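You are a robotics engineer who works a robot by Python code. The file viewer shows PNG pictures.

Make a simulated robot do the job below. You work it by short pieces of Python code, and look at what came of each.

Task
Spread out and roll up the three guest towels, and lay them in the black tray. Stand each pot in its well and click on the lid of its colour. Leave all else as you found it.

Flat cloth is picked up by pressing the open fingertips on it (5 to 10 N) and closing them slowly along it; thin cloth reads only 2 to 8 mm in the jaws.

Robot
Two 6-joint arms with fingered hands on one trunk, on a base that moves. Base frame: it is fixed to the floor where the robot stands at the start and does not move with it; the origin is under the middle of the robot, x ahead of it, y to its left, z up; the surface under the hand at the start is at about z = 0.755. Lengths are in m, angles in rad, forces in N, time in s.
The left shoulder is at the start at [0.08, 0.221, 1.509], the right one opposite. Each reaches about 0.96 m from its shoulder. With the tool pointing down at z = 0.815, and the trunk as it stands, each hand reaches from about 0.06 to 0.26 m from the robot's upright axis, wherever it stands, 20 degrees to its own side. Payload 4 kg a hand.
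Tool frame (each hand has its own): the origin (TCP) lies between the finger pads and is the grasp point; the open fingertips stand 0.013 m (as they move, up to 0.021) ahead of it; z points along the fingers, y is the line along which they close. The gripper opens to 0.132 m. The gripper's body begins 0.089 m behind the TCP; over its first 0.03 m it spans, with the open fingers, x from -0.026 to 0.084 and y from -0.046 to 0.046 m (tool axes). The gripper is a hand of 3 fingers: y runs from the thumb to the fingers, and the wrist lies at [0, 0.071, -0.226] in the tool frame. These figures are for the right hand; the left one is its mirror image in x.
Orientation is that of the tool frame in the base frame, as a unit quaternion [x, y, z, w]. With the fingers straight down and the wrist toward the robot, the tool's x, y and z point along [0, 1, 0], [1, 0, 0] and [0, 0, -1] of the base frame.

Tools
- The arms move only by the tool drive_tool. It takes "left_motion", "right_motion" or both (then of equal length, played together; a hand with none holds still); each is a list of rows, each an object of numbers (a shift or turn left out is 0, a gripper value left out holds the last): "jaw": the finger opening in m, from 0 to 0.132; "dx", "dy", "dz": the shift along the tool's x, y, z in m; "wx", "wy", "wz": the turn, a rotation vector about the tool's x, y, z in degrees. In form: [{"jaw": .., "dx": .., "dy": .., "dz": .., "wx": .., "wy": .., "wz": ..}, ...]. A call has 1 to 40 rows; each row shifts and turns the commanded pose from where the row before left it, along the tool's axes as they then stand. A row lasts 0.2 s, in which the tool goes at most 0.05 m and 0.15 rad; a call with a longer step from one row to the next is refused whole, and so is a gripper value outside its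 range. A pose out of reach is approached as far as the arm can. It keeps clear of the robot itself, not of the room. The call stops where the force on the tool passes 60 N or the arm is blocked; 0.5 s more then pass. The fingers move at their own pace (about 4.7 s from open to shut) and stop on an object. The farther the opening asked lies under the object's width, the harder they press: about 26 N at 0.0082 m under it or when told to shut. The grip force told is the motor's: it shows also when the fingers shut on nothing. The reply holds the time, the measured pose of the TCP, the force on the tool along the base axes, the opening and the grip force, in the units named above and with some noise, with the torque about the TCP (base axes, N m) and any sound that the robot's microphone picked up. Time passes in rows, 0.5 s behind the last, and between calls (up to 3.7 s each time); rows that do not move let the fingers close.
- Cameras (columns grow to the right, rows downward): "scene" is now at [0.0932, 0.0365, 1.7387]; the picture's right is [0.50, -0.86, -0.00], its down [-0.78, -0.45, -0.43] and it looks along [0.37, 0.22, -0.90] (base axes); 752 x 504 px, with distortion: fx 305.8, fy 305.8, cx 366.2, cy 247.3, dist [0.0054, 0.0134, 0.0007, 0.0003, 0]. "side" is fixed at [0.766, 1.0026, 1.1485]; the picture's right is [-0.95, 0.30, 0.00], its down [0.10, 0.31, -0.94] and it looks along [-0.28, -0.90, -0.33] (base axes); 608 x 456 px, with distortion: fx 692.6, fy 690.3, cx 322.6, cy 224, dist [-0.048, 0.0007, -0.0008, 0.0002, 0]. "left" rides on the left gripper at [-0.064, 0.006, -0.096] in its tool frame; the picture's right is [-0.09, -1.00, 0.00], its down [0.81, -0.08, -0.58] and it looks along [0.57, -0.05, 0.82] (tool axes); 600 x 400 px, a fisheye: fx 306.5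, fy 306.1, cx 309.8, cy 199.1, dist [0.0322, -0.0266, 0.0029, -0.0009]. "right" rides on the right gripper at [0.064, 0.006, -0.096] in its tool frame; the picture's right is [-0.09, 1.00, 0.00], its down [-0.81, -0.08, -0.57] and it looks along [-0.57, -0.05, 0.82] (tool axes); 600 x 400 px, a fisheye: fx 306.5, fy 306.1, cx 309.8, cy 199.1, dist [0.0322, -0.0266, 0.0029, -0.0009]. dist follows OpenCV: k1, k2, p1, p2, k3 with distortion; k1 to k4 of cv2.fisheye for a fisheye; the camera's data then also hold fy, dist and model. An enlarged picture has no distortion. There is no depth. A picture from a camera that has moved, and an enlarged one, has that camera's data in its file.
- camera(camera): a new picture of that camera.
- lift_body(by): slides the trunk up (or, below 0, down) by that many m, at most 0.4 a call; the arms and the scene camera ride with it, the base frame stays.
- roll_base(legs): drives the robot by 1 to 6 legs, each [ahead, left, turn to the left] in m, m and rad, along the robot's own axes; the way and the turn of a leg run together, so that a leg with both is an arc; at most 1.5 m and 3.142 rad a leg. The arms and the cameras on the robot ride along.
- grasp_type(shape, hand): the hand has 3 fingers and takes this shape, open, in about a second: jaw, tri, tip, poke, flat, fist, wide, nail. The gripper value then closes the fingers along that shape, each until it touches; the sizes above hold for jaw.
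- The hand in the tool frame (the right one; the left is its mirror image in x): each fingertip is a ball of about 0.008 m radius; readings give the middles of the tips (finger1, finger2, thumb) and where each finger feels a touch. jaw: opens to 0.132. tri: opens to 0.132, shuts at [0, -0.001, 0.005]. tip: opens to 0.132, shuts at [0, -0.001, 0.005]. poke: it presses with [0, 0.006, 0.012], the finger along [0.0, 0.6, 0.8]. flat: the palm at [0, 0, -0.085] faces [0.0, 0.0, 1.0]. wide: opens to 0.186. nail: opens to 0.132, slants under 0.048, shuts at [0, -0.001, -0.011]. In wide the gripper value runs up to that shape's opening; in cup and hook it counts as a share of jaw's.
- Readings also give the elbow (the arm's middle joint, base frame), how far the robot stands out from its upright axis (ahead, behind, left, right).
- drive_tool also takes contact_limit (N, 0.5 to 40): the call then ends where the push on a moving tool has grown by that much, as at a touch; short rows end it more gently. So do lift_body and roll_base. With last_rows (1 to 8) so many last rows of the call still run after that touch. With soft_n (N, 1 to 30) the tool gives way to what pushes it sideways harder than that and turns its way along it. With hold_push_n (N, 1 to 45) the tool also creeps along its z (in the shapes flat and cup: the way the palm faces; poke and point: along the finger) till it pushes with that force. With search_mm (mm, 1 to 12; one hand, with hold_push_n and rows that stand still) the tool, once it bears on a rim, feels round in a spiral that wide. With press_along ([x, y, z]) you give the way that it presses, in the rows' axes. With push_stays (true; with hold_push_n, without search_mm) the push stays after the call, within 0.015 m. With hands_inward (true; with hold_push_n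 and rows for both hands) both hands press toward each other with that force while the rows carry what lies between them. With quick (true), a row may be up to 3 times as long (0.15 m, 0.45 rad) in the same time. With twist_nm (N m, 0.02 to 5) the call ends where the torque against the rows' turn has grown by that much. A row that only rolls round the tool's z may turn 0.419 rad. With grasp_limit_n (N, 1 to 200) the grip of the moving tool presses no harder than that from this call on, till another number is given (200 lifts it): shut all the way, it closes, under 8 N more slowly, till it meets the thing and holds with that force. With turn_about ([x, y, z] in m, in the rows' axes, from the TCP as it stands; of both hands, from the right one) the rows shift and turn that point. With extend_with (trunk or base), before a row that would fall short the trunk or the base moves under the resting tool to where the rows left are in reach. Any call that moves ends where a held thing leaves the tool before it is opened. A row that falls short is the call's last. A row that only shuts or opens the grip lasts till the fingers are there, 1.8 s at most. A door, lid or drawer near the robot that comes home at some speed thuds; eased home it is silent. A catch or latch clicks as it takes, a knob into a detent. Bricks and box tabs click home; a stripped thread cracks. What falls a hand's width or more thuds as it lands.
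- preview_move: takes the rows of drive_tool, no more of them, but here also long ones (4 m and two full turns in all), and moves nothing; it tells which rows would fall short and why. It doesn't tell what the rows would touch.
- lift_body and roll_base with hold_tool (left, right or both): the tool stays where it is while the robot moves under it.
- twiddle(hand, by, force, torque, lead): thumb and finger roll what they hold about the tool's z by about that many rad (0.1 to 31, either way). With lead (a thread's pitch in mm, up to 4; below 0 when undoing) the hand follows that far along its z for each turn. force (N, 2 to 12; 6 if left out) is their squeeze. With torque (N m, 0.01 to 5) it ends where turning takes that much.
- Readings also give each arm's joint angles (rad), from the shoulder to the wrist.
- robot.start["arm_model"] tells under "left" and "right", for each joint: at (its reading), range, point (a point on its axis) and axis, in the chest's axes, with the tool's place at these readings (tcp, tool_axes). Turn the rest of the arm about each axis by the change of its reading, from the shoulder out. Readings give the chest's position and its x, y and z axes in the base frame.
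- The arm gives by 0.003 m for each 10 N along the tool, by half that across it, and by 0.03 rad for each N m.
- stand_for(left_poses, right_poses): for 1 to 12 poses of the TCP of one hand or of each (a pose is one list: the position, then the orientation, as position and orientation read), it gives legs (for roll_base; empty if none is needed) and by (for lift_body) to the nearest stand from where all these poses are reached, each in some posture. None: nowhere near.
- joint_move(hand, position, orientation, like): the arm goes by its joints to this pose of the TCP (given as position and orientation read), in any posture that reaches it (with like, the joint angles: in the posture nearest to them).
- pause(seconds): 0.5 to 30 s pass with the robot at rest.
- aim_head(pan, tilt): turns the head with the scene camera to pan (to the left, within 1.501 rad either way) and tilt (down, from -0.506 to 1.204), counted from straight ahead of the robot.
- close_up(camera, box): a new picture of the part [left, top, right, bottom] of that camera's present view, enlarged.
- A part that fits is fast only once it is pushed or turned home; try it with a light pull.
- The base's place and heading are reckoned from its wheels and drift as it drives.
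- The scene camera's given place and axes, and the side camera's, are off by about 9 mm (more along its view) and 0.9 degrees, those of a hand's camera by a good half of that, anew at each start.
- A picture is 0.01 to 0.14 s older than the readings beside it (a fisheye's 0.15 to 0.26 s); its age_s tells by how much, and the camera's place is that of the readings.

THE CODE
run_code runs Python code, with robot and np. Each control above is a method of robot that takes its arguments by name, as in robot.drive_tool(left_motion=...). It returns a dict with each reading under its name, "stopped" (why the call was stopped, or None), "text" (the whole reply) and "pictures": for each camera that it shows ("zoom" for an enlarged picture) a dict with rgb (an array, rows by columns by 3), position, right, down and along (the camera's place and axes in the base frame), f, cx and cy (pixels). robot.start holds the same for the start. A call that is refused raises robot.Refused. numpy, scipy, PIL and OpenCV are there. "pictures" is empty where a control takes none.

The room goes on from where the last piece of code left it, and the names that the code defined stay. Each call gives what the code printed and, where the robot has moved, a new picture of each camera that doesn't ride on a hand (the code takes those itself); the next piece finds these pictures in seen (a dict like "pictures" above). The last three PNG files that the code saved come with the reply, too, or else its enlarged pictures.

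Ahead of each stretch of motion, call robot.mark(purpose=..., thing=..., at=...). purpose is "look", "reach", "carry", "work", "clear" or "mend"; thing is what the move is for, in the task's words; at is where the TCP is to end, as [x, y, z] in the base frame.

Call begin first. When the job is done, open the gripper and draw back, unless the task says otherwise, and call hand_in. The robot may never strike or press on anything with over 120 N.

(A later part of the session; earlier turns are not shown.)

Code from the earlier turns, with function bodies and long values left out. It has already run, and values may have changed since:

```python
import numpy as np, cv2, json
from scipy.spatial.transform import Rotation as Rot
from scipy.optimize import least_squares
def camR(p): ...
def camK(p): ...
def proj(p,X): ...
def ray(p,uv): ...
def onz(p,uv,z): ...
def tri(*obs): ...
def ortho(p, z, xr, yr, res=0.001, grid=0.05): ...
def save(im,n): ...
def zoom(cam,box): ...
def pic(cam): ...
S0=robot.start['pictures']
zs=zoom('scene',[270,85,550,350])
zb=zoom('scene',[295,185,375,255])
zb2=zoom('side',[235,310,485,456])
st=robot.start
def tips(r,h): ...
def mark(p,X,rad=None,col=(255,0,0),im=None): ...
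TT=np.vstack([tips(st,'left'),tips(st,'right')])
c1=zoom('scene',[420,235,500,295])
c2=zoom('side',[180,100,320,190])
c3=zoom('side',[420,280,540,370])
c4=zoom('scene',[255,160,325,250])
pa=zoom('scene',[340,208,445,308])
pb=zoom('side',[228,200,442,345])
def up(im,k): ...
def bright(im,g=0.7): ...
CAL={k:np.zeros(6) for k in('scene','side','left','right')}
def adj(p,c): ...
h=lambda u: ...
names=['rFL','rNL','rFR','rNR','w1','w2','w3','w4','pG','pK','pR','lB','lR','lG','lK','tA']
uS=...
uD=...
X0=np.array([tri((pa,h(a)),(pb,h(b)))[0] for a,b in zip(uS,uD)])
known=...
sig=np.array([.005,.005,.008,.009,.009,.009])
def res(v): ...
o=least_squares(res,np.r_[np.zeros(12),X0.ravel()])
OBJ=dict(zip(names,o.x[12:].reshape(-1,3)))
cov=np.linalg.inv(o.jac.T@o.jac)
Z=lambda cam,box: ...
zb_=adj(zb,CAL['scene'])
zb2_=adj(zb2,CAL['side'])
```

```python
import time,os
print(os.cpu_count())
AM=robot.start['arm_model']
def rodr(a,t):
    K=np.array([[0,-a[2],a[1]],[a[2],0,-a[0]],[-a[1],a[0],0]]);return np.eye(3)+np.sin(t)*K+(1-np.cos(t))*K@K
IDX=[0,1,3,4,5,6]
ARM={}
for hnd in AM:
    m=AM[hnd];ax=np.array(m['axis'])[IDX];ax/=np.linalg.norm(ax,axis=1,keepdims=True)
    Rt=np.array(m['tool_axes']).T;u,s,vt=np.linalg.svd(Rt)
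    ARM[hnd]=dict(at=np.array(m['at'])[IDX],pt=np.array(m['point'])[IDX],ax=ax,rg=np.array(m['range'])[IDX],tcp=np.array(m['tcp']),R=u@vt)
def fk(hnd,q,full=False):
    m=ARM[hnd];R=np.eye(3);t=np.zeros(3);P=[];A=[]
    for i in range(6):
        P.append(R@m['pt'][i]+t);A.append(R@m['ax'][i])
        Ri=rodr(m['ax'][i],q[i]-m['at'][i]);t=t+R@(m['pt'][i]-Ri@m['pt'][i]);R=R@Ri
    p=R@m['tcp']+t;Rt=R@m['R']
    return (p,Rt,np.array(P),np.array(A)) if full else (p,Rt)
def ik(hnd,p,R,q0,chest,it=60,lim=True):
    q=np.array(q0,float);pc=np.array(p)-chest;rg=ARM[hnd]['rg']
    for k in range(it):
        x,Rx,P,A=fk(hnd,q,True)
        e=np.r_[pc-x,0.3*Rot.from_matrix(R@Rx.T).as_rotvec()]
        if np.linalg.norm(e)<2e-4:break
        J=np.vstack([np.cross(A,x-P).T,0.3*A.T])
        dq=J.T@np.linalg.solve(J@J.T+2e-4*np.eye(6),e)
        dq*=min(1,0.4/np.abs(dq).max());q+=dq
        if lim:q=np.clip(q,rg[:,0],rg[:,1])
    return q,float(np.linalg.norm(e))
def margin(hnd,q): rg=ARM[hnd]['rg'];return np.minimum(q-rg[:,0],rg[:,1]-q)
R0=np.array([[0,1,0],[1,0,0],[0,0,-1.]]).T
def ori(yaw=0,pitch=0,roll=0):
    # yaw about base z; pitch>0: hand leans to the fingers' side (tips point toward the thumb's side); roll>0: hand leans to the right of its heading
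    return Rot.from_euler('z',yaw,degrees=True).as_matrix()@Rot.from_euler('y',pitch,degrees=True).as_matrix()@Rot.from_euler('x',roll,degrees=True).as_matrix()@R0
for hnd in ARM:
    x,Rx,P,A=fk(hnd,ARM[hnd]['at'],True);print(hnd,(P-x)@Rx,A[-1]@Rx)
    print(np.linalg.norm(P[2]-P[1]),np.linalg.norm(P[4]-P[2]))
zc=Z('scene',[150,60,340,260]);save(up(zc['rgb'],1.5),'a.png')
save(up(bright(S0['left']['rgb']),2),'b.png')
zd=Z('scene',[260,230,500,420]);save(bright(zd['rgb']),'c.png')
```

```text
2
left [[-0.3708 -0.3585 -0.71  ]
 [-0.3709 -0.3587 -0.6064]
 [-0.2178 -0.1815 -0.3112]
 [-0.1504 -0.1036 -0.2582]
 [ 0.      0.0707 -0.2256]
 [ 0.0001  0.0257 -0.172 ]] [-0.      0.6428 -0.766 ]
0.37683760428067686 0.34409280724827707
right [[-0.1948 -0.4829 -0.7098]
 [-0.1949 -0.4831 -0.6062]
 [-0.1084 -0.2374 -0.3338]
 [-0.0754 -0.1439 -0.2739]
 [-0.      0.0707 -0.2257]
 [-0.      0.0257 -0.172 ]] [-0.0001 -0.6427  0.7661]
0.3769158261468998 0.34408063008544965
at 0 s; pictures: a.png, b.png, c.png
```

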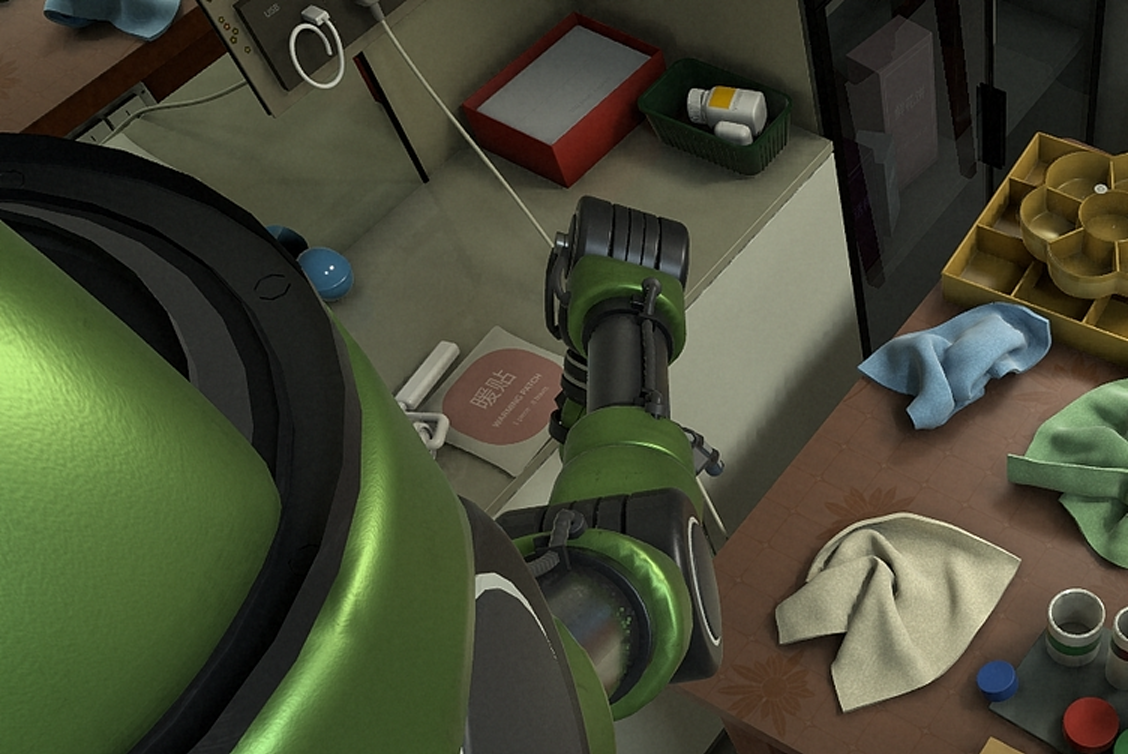

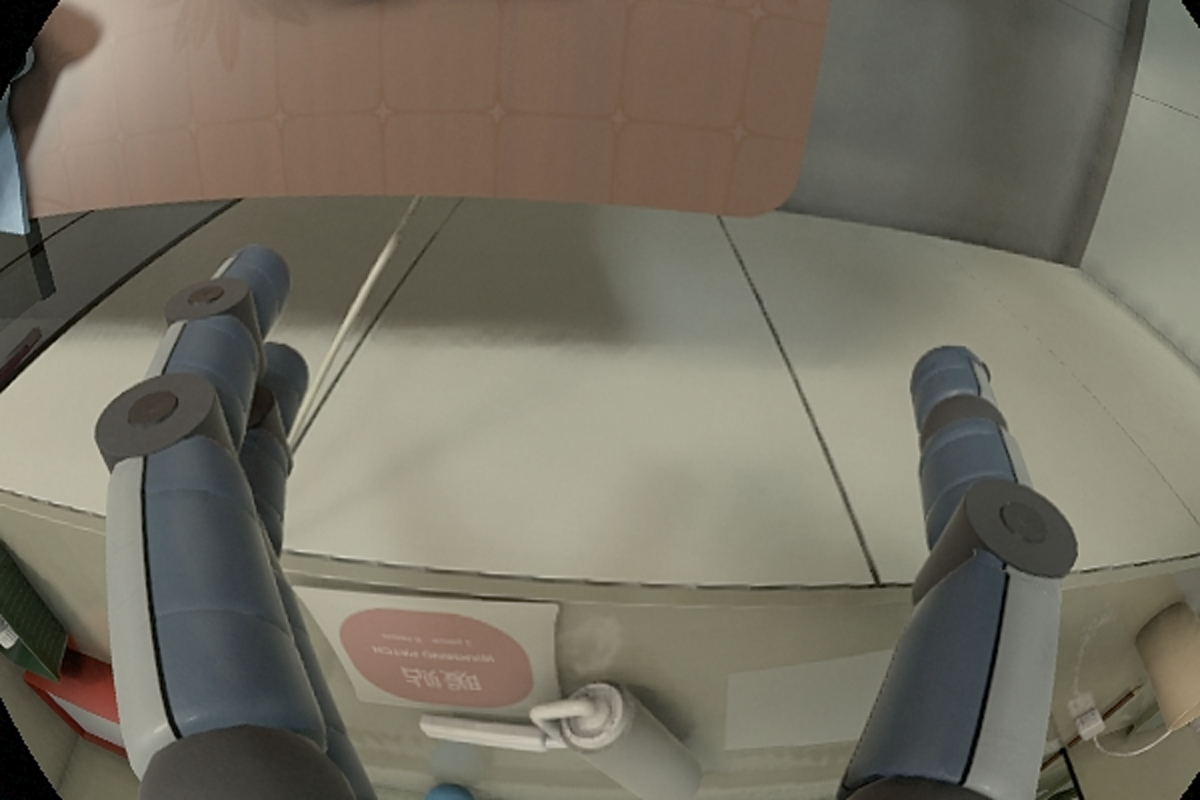

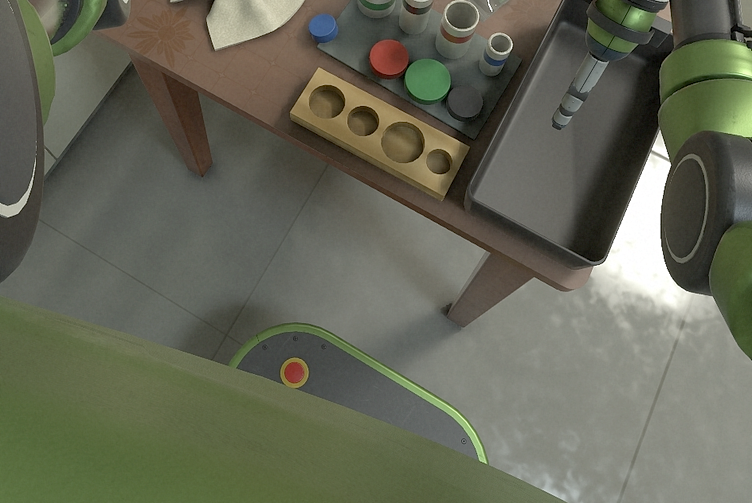

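```python
hh=lambda u,k:(np.array(u,float)+0.5)/k-0.5
print(tri((zc,hh((516,476),1.5)),(S0['left'],hh((557,604),2))))
print(tri((zc,hh((497,326),1.5)),(S0['left'],hh((358,704),2))))
print('table edge',onz(S0['left'],hh([(500,197),(750,215),(100,210),(815,100)],2),0.7555))
print('floor',onz(S0['left'],hh([(790,210),(1080,265),(1140,20)],2),0.0))
print('legs',onz(zd,[(200,176),(213,167),(465,327),(446,315),(50,170),(130,66)],0))
print('base',onz(zd,[(300,325),(450,405),(232,360)],0.25))
zs_=adj(zs,CAL['scene'])
save(ortho(zs_,0.7555,(0.3,1.1),(-0.25,0.7),0.001),'a.png')
def solve_all(hnd,p,R,chest,n=12,seed=0):
    rng=np.random.default_rng(seed);rg=ARM[hnd]['rg'];sol=[]
    for i in range(n):
        q0=rng.uniform(rg[:,0],rg[:,1]);q0[:3]=[0,0.5,1.0]
        q,e=ik(hnd,p,R,q0,chest,it=40)
        if e<1e-3 and not any(np.abs(q-s).max()<0.1 for s in sol):sol.append(q)
    return sol
for by in (0.3,):
  for bx in (0.0,0.1):
    for cz in (1.58,1.45,1.3):
        chest=np.array([0.004+bx,by,cz])
        for hnd,y in(('left',0.53),('right',0.40)):
            for yaw in (0,180):
                s=''
                for pit in range(-75,76,15):
                    pp=pit if yaw==0 else -pit
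                    sol=solve_all(hnd,[0.52,y,0.775],ori(yaw,pp),chest,n=6)
                    s+=' %5s'%('-' if not sol else '%.2f'%max(margin(hnd,q).min() for q in sol))
                print(bx,cz,hnd[0],'%3d'%yaw,s)
```

```text
(array([0.458 , 0.8089, 0.7986]), [0.002069066914234565, 0.002069066914234662])
(array([0.5975, 0.9467, 0.8094]), [0.0023306560526146383, 0.0023306560526145576])
table edge [[0.4903 0.6024 0.7555]
 [0.3878 0.6005 0.7555]
 [0.7076 0.605  0.7555]
 [0.3702 0.5487 0.7555]]
floor [[ 0.1295  0.8049  0.    ]
 [-0.5419  0.7954  0.    ]
 [-0.5212  0.2545 -0.    ]]
legs [[ 0.3978  0.5442  0.    ]
 [ 0.4291  0.5309  0.    ]
 [ 0.4044 -0.0997  0.    ]
 [ 0.406  -0.0556  0.    ]
 [ 0.2443  0.837   0.    ]
 [ 0.5357  0.8341  0.    ]]
base [[ 0.2196  0.1705  0.25  ]
 [ 0.2355 -0.113   0.25  ]
 [ 0.1128  0.2417  0.25  ]]
0.0 1.58 l   0   0.25     -     -     -     -     -     -     -     -     -     -
0.0 1.58 l 180      -     -     -     -  0.60     -     -     -     -     -     -
0.0 1.58 r   0      -     -     -     -     -     -     -     -     -     -     -
0.0 1.58 r 180      -     -     -     -     -     -     -     -     -     -     -
0.0 1.45 l   0      -     -     -     -     -     -     -     -     -     -     -
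0.0 1.45 l 180      -     -     -  0.53     -     -     -     -     -     -     -
0.0 1.45 r   0   0.85  0.02     -     -     -     -     -     -     -     -     -
0.0 1.45 r 180      -     -  0.76  0.98  0.67  0.85  0.65     -     -     -     -
0.0 1.3 l   0      -     -     -     -     -     -     -     -     -     -     -
0.0 1.3 l 180      -     -  0.61     -     -     -     -     -     -     -     -
0.0 1.3 r   0   0.23     -     -     -     -     -     -     -     -     -     -
0.0 1.3 r 180   0.72  0.87  0.92  0.77  0.43  0.59  0.50     -     -     -     -
0.1 1.58 l   0   0.74     -     -     -     -     -     -     -     -     -     -
0.1 1.58 l 180      -     -     -     -  0.94     -     -     -     -     -     -
0.1 1.58 r   0      -     -     -     -     -     -     -     -     -     -     -
0.1 1.58 r 180      -     -     -     -  0.34  0.41     -     -     -     -     -
0.1 1.45 l   0      -     -     -     -     -     -     -     -     -     -     -
0.1 1.45 l 180      -     -  0.01  0.68     -     -     -     -     -     -     -
0.1 1.45 r   0   0.70  0.05     -     -     -  0.15     -     -     -     -     -
0.1 1.45 r 180      -  0.52  0.68  0.77  0.68  0.33  0.73     -     -     -     -
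0.1 1.3 l   0      -     -     -     -     -     -     -     -     -     -     -
0.1 1.3 l 180      -  0.04  0.49     -     -     -     -     -     -     -     -
0.1 1.3 r   0   0.28  0.02     -     -     -     -     -     -     -     -     -
0.1 1.3 r 180   0.54  0.62  0.68  0.77  0.52  0.24  0.45     -     -     -     -
at 0 s; pictures: a.png
```

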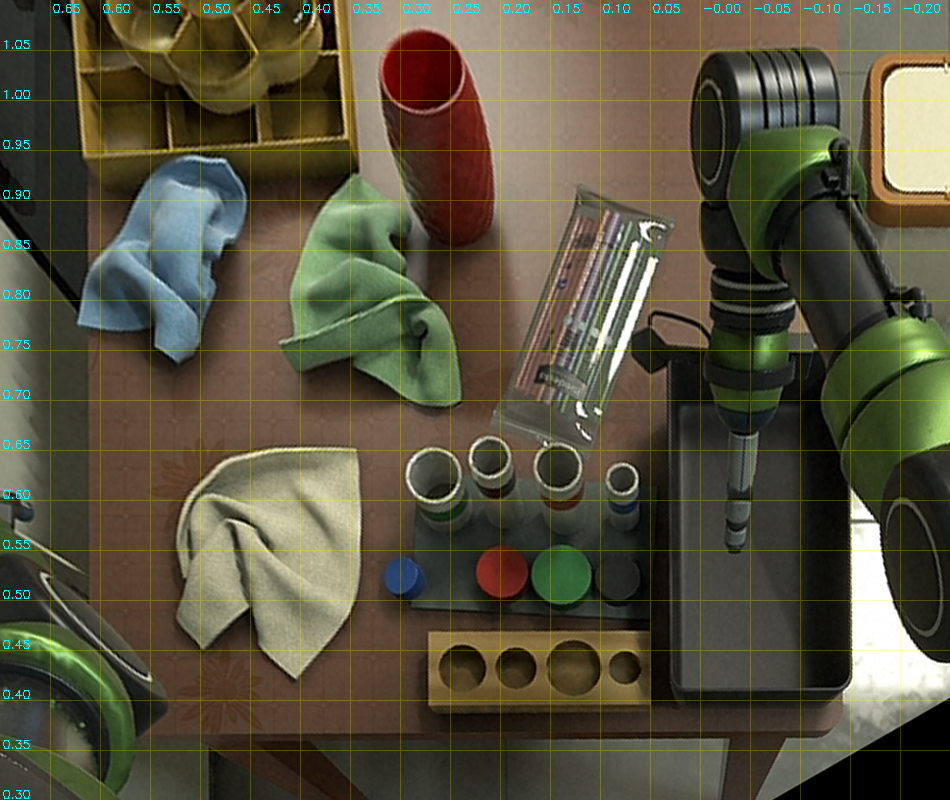

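```python
WT=np.array([0,0.0707,-0.2256])
def pk1(w,u,v):
    u=u-w*(w@u);v=v-w*(w@v);return np.arctan2(w@np.cross(u,v),u@v)
def pk2(w1,w2,u,v):
    c=w1@w2;a=(c*(w2@u)-w1@v)/(c*c-1);b=(c*(w1@v)-w2@u)/(c*c-1);cr=np.cross(w1,w2)
    g2=(u@u-a*a-b*b-2*a*b*c)/(cr@cr);g=np.sqrt(max(g2,0));out=[]
    for s in(1,-1):
        z=a*w1+b*w2+s*g*cr;out.append((pk1(w1,z,v),pk1(w2,u,z)))
    return out
wrap=lambda a:(a+np.pi)%(2*np.pi)-np.pi
def aik(hnd,p,R,chest):
    m=ARM[hnd];ax,pt,at=m['ax'],m['pt'],m['at'];W=np.array(p)+R@WT-chest;W0=pt[4];S=pt[1];E=pt[2]
    d=np.linalg.norm(W-S);l1=np.linalg.norm(E-S);l2=np.linalg.norm(W0-E)
    if d>l1+l2-1e-4 or d<0.15:return []
    inner=np.arccos((l1*l1+l2*l2-d*d)/(2*l1*l2));inner0=np.arccos((S-E)@(W0-E)/l1/l2)
    t3=inner0-inner;W1=E+rodr(ax[2],t3)@(W0-E)
    out=[]
    for t1,t2 in pk2(ax[0],ax[1],W1-S,W-S):
        q=wrap(at[:3]+[t1,t2,t3])
        if abs(q[0])>2.2:continue
        R3=rodr(ax[0],t1)@rodr(ax[1],t2)@rodr(ax[2],t3);Rw=R3.T@R@m['R'].T
        for t4,t5 in pk2(ax[3],ax[4],ax[5],Rw@ax[5]):
            Rr=(rodr(ax[3],t4)@rodr(ax[4],t5)).T@Rw;u=np.cross(ax[5],[0,1,0.1]);t6=pk1(ax[5],u,Rr@u)
            out.append(np.r_[q,wrap(at[3:]+[t4,t5,t6])])
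    return out
ch=np.array(st['chest position'])
for hnd in ARM:
    print(st[hnd+'_joint angles'],aik(hnd,st[hnd+'_position'],Rot.from_quat(st[hnd+'_orientation']).as_matrix(),ch))
def row(hnd,chest,p,f,rng):
    s=''
    for a in rng:
        so=aik(hnd,p,f(a),chest)
        if not so:s+='    far   ';continue
        so=sorted(so,key=lambda q:q[4])
        ms=[margin(hnd,q).min() for q in so]
        s+=' %4.1f/%4.1f'%(ms[0],ms[-1])
    return s
rng=range(-75,76,15);print(' '*16+''.join('%10d'%a for a in rng))
for bx in (0.0,0.1):
    for cz in (1.58,1.45,1.3):
        chest=np.array([0.004+bx,0.3,cz])
        for hnd,y in(('left',0.53),('right',0.40)):
            for yaw in (0,180):
                print('%.1f %.2f'%(bx,cz),hnd[0],'%3d '%yaw,row(hnd,chest,[0.52,y,0.775],lambda a:ori(yaw,a if yaw==0 else -a),rng))
```

```text
[0.714, 0.571, 0.0, 0.86, -0.469, -1.955, -0.771] [array([ 0.7121,  0.5886,  0.8154, -0.4656, -1.9373, -0.7594]), array([0.7121, 0.5886, 0.8154, 2.6761, 1.9372, 2.3821])]
[-0.339, 0.663, 0.0, 0.7, 0.239, -2.019, 0.368] [array([-0.3388,  0.6838,  0.65  ,  0.2357, -1.9977,  0.3635]), array([-0.3388,  0.6838,  0.65  , -2.906 ,  1.9974, -2.7781])]
                       -75       -60       -45       -30       -15         0        15        30        45        60        75
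0.0 1.58 l   0   -0.1/ 0.2  0.8/-0.2  0.8/-0.3  0.7/-0.3    far       far       far       far       far       far       far   
0.0 1.58 l 180      far       far       far    -0.2/-0.1  0.5/ 0.6 -0.1/-0.2 -0.1/-0.3    far       far       far       far   
0.0 1.58 r   0      far       far       far       far       far       far       far       far       far       far       far   
0.0 1.58 r 180      far       far       far       far       far       far       far       far       far       far       far   
0.0 1.45 l   0    0.9/-0.2  0.9/-0.3  0.7/-0.3  0.4/-0.3  0.1/-0.3 -0.0/-0.3    far       far       far       far       far   
0.0 1.45 l 180   -0.2/-0.1 -0.2/-0.1 -0.2/-0.0  0.7/ 0.5 -0.1/-0.2 -0.1/-0.3 -0.1/-0.3 -0.1/-0.3    far       far       far   
0.0 1.45 r   0    0.9/ 0.4  1.0/ 0.0  0.7/-0.2  0.5/-0.2  0.4/-0.0    far       far       far       far       far       far   
0.0 1.45 r 180      far       far    -0.3/-0.3  1.0/ 1.0  1.0/ 0.7  0.8/ 0.3  0.6/ 0.0    far       far       far       far   
0.0 1.30 l   0    0.6/-0.2  0.6/-0.3  0.2/-0.3 -0.1/-0.3 -0.3/-0.3 -0.5/-0.5 -0.6/-0.6 -0.5/-0.5    far       far       far   
0.0 1.30 l 180   -0.2/-0.1 -0.2/-0.0  0.7/ 0.6 -0.1/-0.2 -0.1/-0.2 -0.1/-0.3 -0.1/-0.3 -0.1/-0.3 -0.1/-0.3 -0.1/-0.3    far   
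0.0 1.30 r   0    0.8/ 0.2  0.5/-0.0  0.3/-0.2  0.1/-0.2 -0.1/-0.1 -0.2/-0.2    far       far       far       far       far   
0.0 1.30 r 180   -0.3/-0.3 -0.3/-0.3 -0.3/-0.3  1.0/ 0.8  0.8/ 0.4  0.6/ 0.2  0.5/-0.0  0.4/-0.2  0.4/-0.2    far       far   
0.1 1.58 l   0    0.7/ 0.7  0.9/-0.2  1.0/-0.3  0.8/-0.3  0.5/-0.3  0.4/-0.3    far       far       far       far       far   
0.1 1.58 l 180      far       far    -0.2/-0.1 -0.1/-0.0  0.9/ 0.9 -0.0/-0.2 -0.1/-0.3 -0.1/-0.3    far       far       far   
0.1 1.58 r   0      far       far     0.4/-0.2  0.3/-0.1    far       far       far       far       far       far       far   
0.1 1.58 r 180      far       far       far       far    -0.3/-0.3  0.4/ 0.4    far       far       far       far       far   
0.1 1.45 l   0    0.7/-0.2  0.7/-0.3  0.7/-0.3  0.4/-0.3  0.1/-0.3 -0.1/-0.3 -0.2/-0.3    far       far       far       far   
0.1 1.45 l 180   -0.2/-0.1 -0.2/-0.1 -0.1/ 0.0  0.7/ 0.7 -0.0/-0.2 -0.1/-0.2 -0.1/-0.3 -0.1/-0.3 -0.1/-0.3 -0.1/-0.3    far   
0.1 1.45 r   0    0.7/ 0.4  0.8/ 0.1  0.7/-0.2  0.4/-0.1  0.3/ 0.0  0.2/ 0.1    far       far       far       far       far   
0.1 1.45 r 180      far    -0.0/-0.0 -0.1/-0.1 -0.2/-0.2  0.9/ 0.7  0.9/ 0.3  0.7/ 0.1  0.6/-0.2    far       far       far   
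0.1 1.30 l   0    0.5/-0.2  0.4/-0.3  0.3/-0.3 -0.1/-0.3 -0.4/-0.4 -0.6/-0.6 -0.7/-0.7 -0.8/-0.8 -0.8/-0.8    far       far   
0.1 1.30 l 180   -0.2/-0.0 -0.1/ 0.0  0.5/ 0.5  0.0/-0.1 -0.1/-0.2 -0.1/-0.2 -0.1/-0.3 -0.1/-0.3 -0.1/-0.3 -0.1/-0.3 -0.1/-0.3
0.1 1.30 r   0    0.6/ 0.3  0.4/ 0.0  0.2/-0.2  0.0/-0.1 -0.2/-0.2 -0.3/-0.3 -0.3/-0.3 -0.3/-0.3    far       far       far   
0.1 1.30 r 180   -0.0/-0.1 -0.2/-0.2 -0.3/-0.3 -0.5/-0.5  0.7/ 0.5  0.6/ 0.2  0.5/ 0.0  0.3/-0.2  0.3/-0.2  0.3/-0.1    far
at 0 s; pictures: none, as the robot has not moved
```

```python
save(ortho(zb_,0.762,(0.38,0.68),(0.28,0.58),0.0004,0.02),'a.png')
# trace edges in both views to get lengths
def trace(p1,pts1,p2,pts2):
    pts2=np.array(pts2,float);t=np.linspace(0,len(pts2)-1,400);d2=np.stack([np.interp(t,np.arange(len(pts2)),pts2[:,i]) for i in(0,1)],1)
    out=[]
    for u in pts1:
        best=min((tri((p1,u),(p2,v)) for v in d2),key=lambda r:r[1][0]);out.append(best[0])
    return np.array(out)
E=trace(zb_,[(600,168),(520,131),(450,101),(385,83),(330,91),(280,107),(235,142),(208,177),(193,210)],zb2_,[(37,167),(62,192),(92,222),(150,250),(230,272),(300,292),(370,313),(420,322),(450,315)])
print(E,np.linalg.norm(np.diff(E,axis=0),axis=1).sum())
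E2=trace(zb_,[(600,168),(560,243),(520,300),(480,362),(430,402),(350,432),(263,458)],zb2_,[(37,167),(110,163),(170,152),(225,139),(300,135),(360,130),(430,146),(543,169)])
print(E2,np.linalg.norm(np.diff(E2,axis=0),axis=1).sum())
zg1=Z('scene',[355,150,420,215]);save(zg1['rgb'],'b.png')
zl1=Z('scene',[318,130,382,182]);save(zl1['rgb'],'c.png')
```

```text
[[0.6444 0.3409 0.766 ]
 [0.6389 0.386  0.7735]
 [0.6325 0.4242 0.781 ]
 [0.6211 0.4564 0.788 ]
 [0.6015 0.4777 0.7896]
 [0.581  0.495  0.7884]
 [0.555  0.5066 0.7812]
 [0.5336 0.5101 0.7741]
 [0.5151 0.5069 0.7707]] 0.247471899367134
[[0.6442 0.3408 0.7663]
 [0.5971 0.3374 0.7614]
 [0.5565 0.3371 0.7644]
 [0.5172 0.3372 0.7612]
 [0.4849 0.3464 0.7629]
 [0.4516 0.3724 0.7612]
 [0.4189 0.401  0.7616]] 0.24690621425608086
at 0 s; pictures: a.png, b.png, c.png
```

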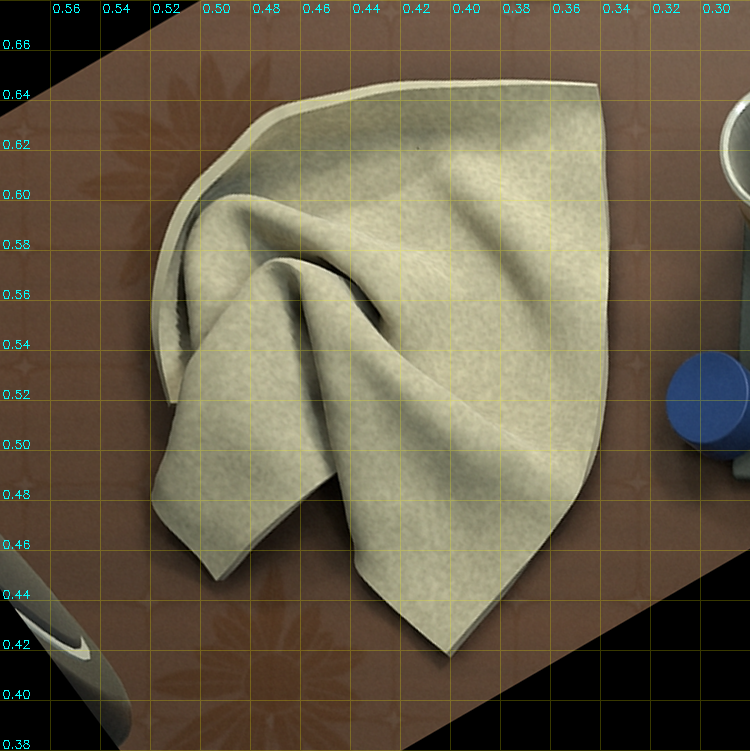

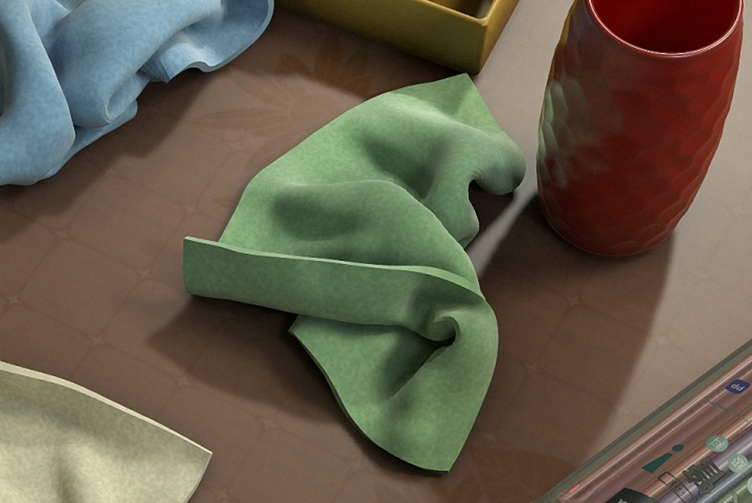

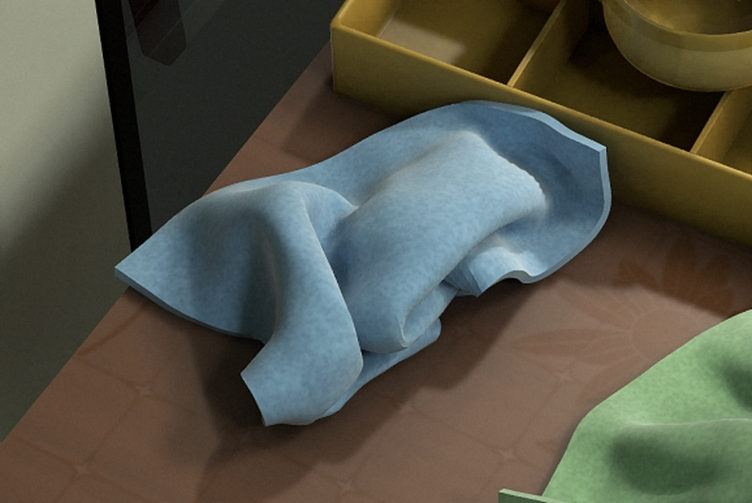

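```python
from scipy.spatial.transform import Slerp
from scipy.interpolate import PchipInterpolator
LAST=dict(robot.start)
def upd(r):
    for k,v in r.items():
        if k!='pictures':LAST[k]=v
    return r
def cur(hnd): return np.array(LAST[hnd+'_position'],float),Rot.from_quat(LAST[hnd+'_orientation']).as_matrix()
def ypr(R):
    return Rot.from_matrix(R@R0.T).as_euler('ZYX',degrees=True)
def state(hnd):
    p,R=cur(hnd);return np.r_[p,ypr(R)]
def brief(r,hands=('left','right')):
    print('t',r.get('t'),'stopped',r.get('stopped'))
    for x in hands:
        s=state(x);print(' ',x,s[:3],np.round(s[3:],1),'jaw',r.get(x+'_grip_width'),'grip',r.get(x+'_finger_force'),'F',r.get(x+'_ft_force'))
def spline(keys,ns):
    # keys: list of 6-vectors (x,y,z,yaw,pitch,roll); ns rows between keys; smooth, no overshoot
    keys=np.array(keys,float);t=np.r_[0,np.cumsum(ns)]
    if len(keys)==2:
        return [keys[0]+(keys[1]-keys[0])*(i/t[-1]) for i in range(1,t[-1]+1)]
    return list(PchipInterpolator(t,keys,axis=0)(np.arange(1,t[-1]+1)))
def torows(hnd,poses,jaw=None,start=None):
    p,R=cur(hnd) if start is None else (np.array(start[:3]),ori(*start[3:6]))
    rows=[]
    for i,s in enumerate(poses):
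        p2,R2=np.array(s[:3]),ori(*s[3:6]);d=R.T@(p2-p);w=Rot.from_matrix(R.T@R2).as_rotvec(degrees=True)
        row=dict(dx=d[0],dy=d[1],dz=d[2],wx=w[0],wy=w[1],wz=w[2]);row={k:float(v) for k,v in row.items()}
        j=jaw[i] if isinstance(jaw,(list,tuple,np.ndarray)) else jaw
        if j is not None:row['jaw']=float(j)
        assert np.linalg.norm(d)<=0.05 and np.linalg.norm(w)<=8.59,(hnd,i,np.linalg.norm(d),np.linalg.norm(w))
        rows.append(row);p,R=p2,R2
    return rows
def chk(hnd,poses,chest=None,q=None,show=True):
    chest=np.array(LAST['chest position']) if chest is None else np.array(chest)
    q=np.array(LAST[hnd+'_joint angles'])[IDX] if q is None else q
    worst=(9,0,0);mj=0
    for i,s in enumerate(poses):
        so=aik(hnd,s[:3],ori(*s[3:6]),chest)
        if not so: print(hnd,'out of reach at',i,np.round(s,3));return None
        q2=min(so,key=lambda a:np.abs(a-q).sum());mj=max(mj,np.abs(q2-q).max());q=q2;m=margin(hnd,q)
        if m.min()<worst[0]:worst=(round(m.min(),2),i,int(m.argmin()))
    if show:print(hnd,'margin,row,joint',worst,'max step %.2f'%mj,'end q',np.round(q,2))
    return q
def go(L=None,R=None,jl=None,jr=None,dry=False,sl=None,sr=None,**kw):
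    a={}
    if L is not None:a['left_motion']=torows('left',L,jl,sl)
    if R is not None:a['right_motion']=torows('right',R,jr,sr)
    if dry:
        if L is not None:chk('left',L)
        if R is not None:chk('right',R)
        print(robot.preview_move(**a)['text']);return
    r=upd(robot.drive_tool(**a,**kw));brief(r,[x for x,y in(('left',L),('right',R)) if y is not None]);return r
CH=np.array([0.095,0.362,1.509])
tests={'pinch':((0.487,0.488,0.765,90,0,0),(0.462,0.404,0.765,-90,0,0)),
'up':((0.62,0.555,1.04,45,0,0),(0.62,0.365,1.04,-45,0,0)),
'land':((0.63,0.555,0.96,45,0,0),(0.63,0.365,0.96,-45,0,0)),
'laid':((0.42,0.555,0.77,45,0,0),(0.42,0.365,0.77,-45,0,0)),
'pinch2':((0.42,0.555,0.77,0,0,0),(0.42,0.365,0.77,0,0,0)),
'up2':((0.42,0.555,1.0,0,-25,0),(0.42,0.365,1.0,0,-25,0)),
'far0':((0.6,0.555,0.78,0,0,0),(0.6,0.365,0.78,0,0,0)),
'far20':((0.6,0.555,0.78,0,-20,0),(0.6,0.365,0.78,0,-20,0)),
'far60':((0.6,0.555,0.78,0,-60,0),(0.6,0.365,0.78,0,-60,0)),
'near60':((0.42,0.555,0.78,0,-60,0),(0.42,0.365,0.78,0,-60,0))}
for cz in(1.509,1.45):
  for k,v in tests.items():
    s=''
    for hnd,x in zip(('left','right'),v):
        so=aik(hnd,x[:3],ori(*x[3:]),np.r_[CH[:2],cz]);so=[q for q in so if q[4]<0]
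        s+=' | '+(str(np.round(so[0],2))+' %.2f'%margin(hnd,so[0]).min() if so else 'far')
    print(cz,k,s)
L=spline([state('left'),(0.48,0.53,0.88,90,0,0)],[12]);R=spline([state('right'),(0.37,0.0,0.90,-90,0,0)],[12])
go(L,R,0.03,0.03,dry=True)
```

```text
1.509 pinch  | [-0.07 -0.09  1.35  0.73 -1.29  1.42] 0.72 | [-0.59 -0.    1.25  0.72 -0.95  1.82] 1.05
1.509 up  | [ 0.05  0.36  1.59  0.68 -2.39  1.14] -0.38 | [-0.34  0.44  1.47  0.74 -2.12  1.46] -0.11
1.509 land  | [ 0.05  0.35  1.37  0.56 -2.2   0.96] -0.19 | [-0.33  0.44  1.24  0.67 -1.94  1.28] 0.07
1.509 laid  | [ 0.08 -0.14  1.41  0.45 -1.81  0.69] 0.19 | [-0.53 -0.02  1.28  0.67 -1.5   1.19] 0.51
1.509 pinch2  | [-0.08 -0.09  1.36  0.06 -1.97  0.08] 0.04 | [-0.62  0.11  1.13  0.39 -1.83  0.6 ] 0.18
1.509 up2  | [-0.12 -0.41  2.34  0.04 -2.19  0.14] -0.18 | [-0.8  -0.14  2.12  0.23 -2.15  0.91] -0.15
1.509 far0  | [-0.05  0.52  0.55  0.04 -1.77  0.05] 0.24 | far
1.509 far20  | [-0.06  0.17  1.12  0.02 -1.64  0.06] 0.37 | [-0.5   0.36  0.85  0.16 -1.52  0.46] 0.49
1.509 far60  | [-0.1  -0.16  1.29 -0.05 -0.79  0.12] 0.99 | [-0.7   0.06  1.06 -0.29 -0.87  0.86] 1.03
1.509 near60  | [-0.29 -0.58  1.56 -0.16 -0.66  0.4 ] 0.58 | [ 1.94 -1.06  1.36  0.67 -0.53 -2.57] -0.08
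1.45 pinch  | [-0.07 -0.15  1.58  0.71 -1.42  1.54] 0.59 | [-0.59 -0.06  1.5   0.64 -1.1   1.96] 0.91
1.45 up  | [ 0.05  0.41  1.69  0.81 -2.5   1.3 ] -0.49 | [-0.34  0.49  1.57  0.82 -2.22  1.59] -0.22
1.45 land  | [ 0.05  0.37  1.51  0.64 -2.33  1.08] -0.32 | [-0.33  0.45  1.39  0.72 -2.07  1.4 ] -0.06
1.45 laid  | [ 0.08 -0.19  1.64  0.47 -1.97  0.77] 0.03 | [-0.53 -0.07  1.52  0.67 -1.64  1.3 ] 0.37
1.45 pinch2  | [-0.08 -0.14  1.59  0.06 -2.15  0.1 ] -0.14 | [-0.62  0.05  1.39  0.42 -2.01  0.68] 0.00
1.45 up2  | [-0.12 -0.35  2.47  0.05 -2.39  0.15] -0.38 | [-0.8  -0.08  2.24  0.26 -2.33  0.97] -0.33
1.45 far0  | [-0.05  0.38  0.97  0.04 -2.05  0.06] -0.04 | [-0.42  0.59  0.62  0.28 -1.85  0.41] 0.15
1.45 far20  | [-0.06  0.12  1.37  0.02 -1.83  0.06] 0.17 | [-0.5   0.28  1.14  0.17 -1.74  0.5 ] 0.27
1.45 far60  | [-0.1  -0.24  1.55 -0.04 -0.97  0.11] 0.91 | [-0.7  -0.03  1.35 -0.25 -1.07  0.79] 0.94
1.45 near60  | [-0.29 -0.67  1.8  -0.13 -0.81  0.37] 0.48 | [ 1.94 -1.21  1.61  0.59 -0.61 -2.47] -0.08
left margin,row,joint (np.float64(-0.02), 4, 4) max step 0.15 end q [ 0.76  0.53  0.86  0.51 -1.87  0.84]
right margin,row,joint (np.float64(-0.03), 1, 4) max step 0.16 end q [-0.48 -0.15  1.81  0.63 -1.34  2.  ]
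left hand would fall short: row 3, 5, 7 (row 3: joint 5 at its end (1 is at the shoulder); short by 0.004 m and 0.07 rad; another posture of the arm reaches the last pose; with extend_with the robot looks for a place from which the rows are in reach)
right hand would fall short: row 1, 2, 3, 4, 5, 6, 7, 8 (row 1: joint 5 at its end (1 is at the shoulder); short by 0.015 m and 0.122 rad; another posture of the arm reaches the last pose; with extend_with the robot looks for a place from which the rows are in reach)
left fingertips at the last pose, as now bent (base frame): [[0.491, 0.603, 0.877], [0.467, 0.603, 0.877], [0.479, 0.454, 0.878]]
right fingertips at the last pose, as now bent (base frame): [[0.381, -0.075, 0.896], [0.357, -0.075, 0.896], [0.369, 0.074, 0.897]]
at 0 s; pictures: scene, side
```

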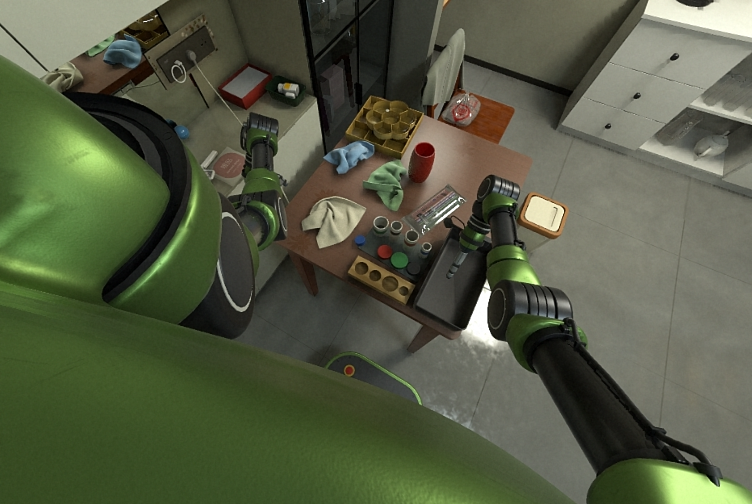

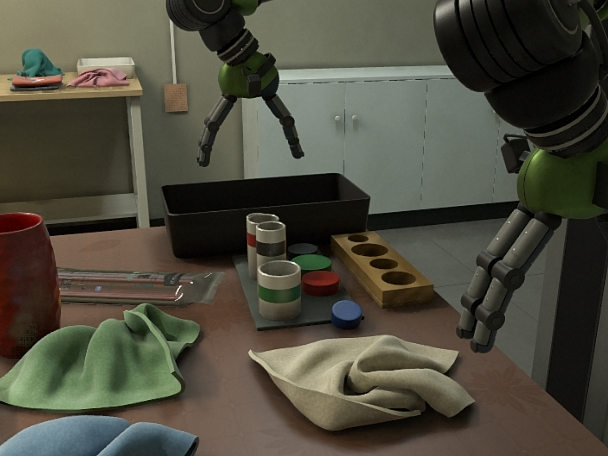

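```python
def lean(yaw,ln,side=0):
    # hand of that yaw, then leaned back toward the robot by ln deg and to the left by side deg
    R=Rot.from_euler('x',-side,degrees=True).as_matrix()@Rot.from_euler('y',-ln,degrees=True).as_matrix()@ori(yaw)
    return tuple(ypr(R))
L=spline([state('left'),(0.465,0.56,0.885,*lean(45,10)),(0.487,0.52,0.87,*lean(90,3))],[7,7])
R=spline([state('right'),(0.49,-0.012,0.90,*lean(-45,15)),(0.392,0.0,0.90,*lean(-90,5))],[7,7])
chk('left',L);chk('right',R)
t=robot.preview_move(left_motion=torows('left',L,0.03),right_motion=torows('right',R,0.03))['text'];print(t)
if 'fall short' not in t:
    robot.mark(purpose='reach',thing='beige guest towel',at=[0.487,0.488,0.77])
    r=go(L,R,0.03,0.03)
    r=upd(robot.roll_base(legs=[[0.072,0.36,-0.005]],hold_tool='left'));print(r['text'])
```

```text
left margin,row,joint (np.float64(0.01), 5, 4) max step 0.12 end q [ 0.75  0.5   0.88  0.54 -1.83  0.82]
right margin,row,joint (np.float64(-0.01), 0, 4) max step 0.19 end q [-0.47 -0.15  1.8   0.6  -1.28  1.95]
every row is in reach
left fingertips at the last pose, as now bent (base frame): [[0.498, 0.593, 0.867], [0.474, 0.593, 0.866], [0.486, 0.444, 0.867]]
right fingertips at the last pose, as now bent (base frame): [[0.403, -0.075, 0.897], [0.379, -0.075, 0.895], [0.391, 0.074, 0.897]]
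t 4.2 stopped None
  left [0.4852 0.5189 0.8711] [89.7  0.2 -2.9] jaw 0.0285 grip 0.1 F [0.3, 0.0, 0.6]
  right [ 0.3906 -0.0007  0.901 ] [-90.   -0.1   5.2] jaw 0.0304 grip 0.1 F [0.1, -0.5, -0.3]
t: 11.8
left_position: [0.4843, 0.5185, 0.8723]
left_orientation: [0.002, 1.0, 0.0, 0.025]
left_ft_force: [0.4, -0.1, -0.4]
left_torque: [-0.01, 0.08, 0.0]
left_grip_width: 0.0285
left_finger_force: 0.1
left_shape: jaw
left_fingertips: [[-0.011, 0.0225, 0.0053], [0.0123, 0.0229, 0.0046], [-0.0008, -0.0236, 0.0045]]
left_joint angles: [0.033, -0.164, 0.0, 1.745, 0.7, -1.559, 1.522]
left_elbow: [0.13, 0.58, 1.133]
right_position: [0.4616, 0.3558, 0.901]
right_orientation: [0.999, -0.003, 0.045, 0.001]
right_ft_force: [0.4, 0.4, 0.1]
right_torque: [-0.07, 0.06, 0.01]
right_grip_width: 0.0304
right_finger_force: 0.0
right_shape: jaw
right_fingertips: [[0.0114, 0.0235, 0.0051], [-0.0122, 0.023, 0.0049], [-0.0009, -0.024, 0.0045]]
right_joint angles: [-0.475, -0.154, 0.0, 1.817, 0.597, -1.285, 1.951]
right_elbow: [0.132, 0.13, 1.132]
trunk travel left (down, up): [-0.761, 0.079]
robot x, y, heading: [0.0704, 0.3602, -0.009]
stands out: [0.49, 0.29, 0.3, 0.32]
chest position: [0.0733, 0.3609, 1.5086]
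chest axes: [[1.0, -0.007, -0.0011], [0.007, 1.0, -0.0003], [0.0011, 0.0003, 1.0]]
head pan, tilt: [0.527, 1.121]
at 12 s; pictures: scene, side
```

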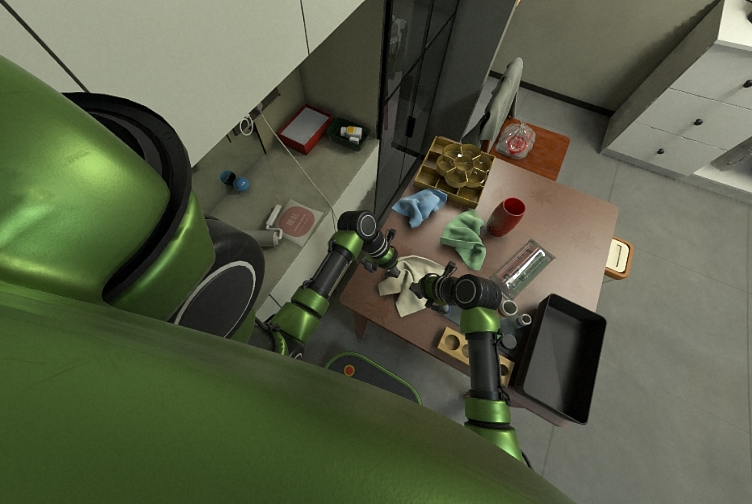

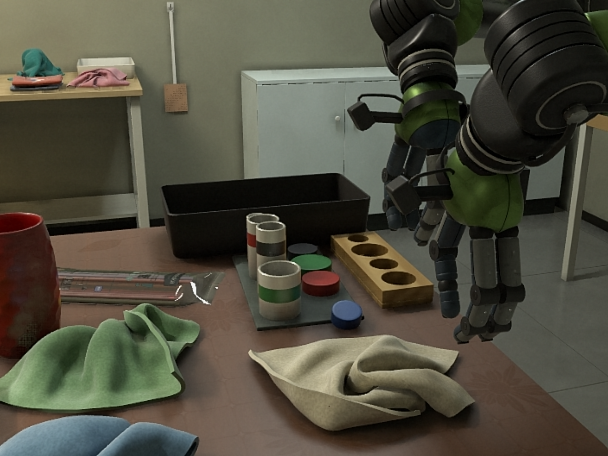

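```python
TT=np.vstack([tips(LAST,'left'),tips(LAST,'right')])
PO=np.array(list(OBJ.values()))
corn=np.array([[0.6445,0.3408,0.7661],[0.4189,0.401,0.7616],[0.4495,0.4938,0.7608],[0.5151,0.5069,0.7707]])
s1=Z('scene',[370,235,540,395]);im=mark(s1,np.vstack([PO,corn]));im=mark(s1,TT,0.008,(0,255,255),im);save(up(bright(im),2),'a.png')
s2=Z('side',[380,200,560,360]);save(up(bright(mark(s2,TT,0.008,(0,255,255))),1.5),'b.png')
hl,hr=pic('left'),pic('right')
save(up(bright(np.vstack([mark(hl,np.vstack([PO,corn]),im=mark(hl,TT,0.008,(0,255,255))),mark(hr,np.vstack([PO,corn]),im=mark(hr,TT,0.008,(0,255,255)))])),1.5),'c.png')
print(proj(s1,np.vstack([PO,corn]))*2)
```

```text
[[ 698.9603  573.5025]
 [ 641.6547  707.4474]
 [1124.876   801.9456]
 [1076.8797  948.7965]
 [ 733.3401  673.0218]
 [ 835.2646  728.7249]
 [ 947.6517  790.0261]
 [1050.3041  846.1743]
 [ 848.5392  339.2935]
 [ 985.6409  380.4862]
 [1098.1962  453.876 ]
 [ 689.3309  448.2899]
 [ 876.1999  539.2548]
 [ 985.1981  603.9281]
 [1093.3004  666.8208]
 [ 698.3119  207.3993]
 [ 697.2235  206.4987]
 [ 410.422   515.0112]
 [ 277.8484  376.9213]
 [ 315.6466  255.9961]]
at 12 s; pictures: a.png, b.png, c.png
```

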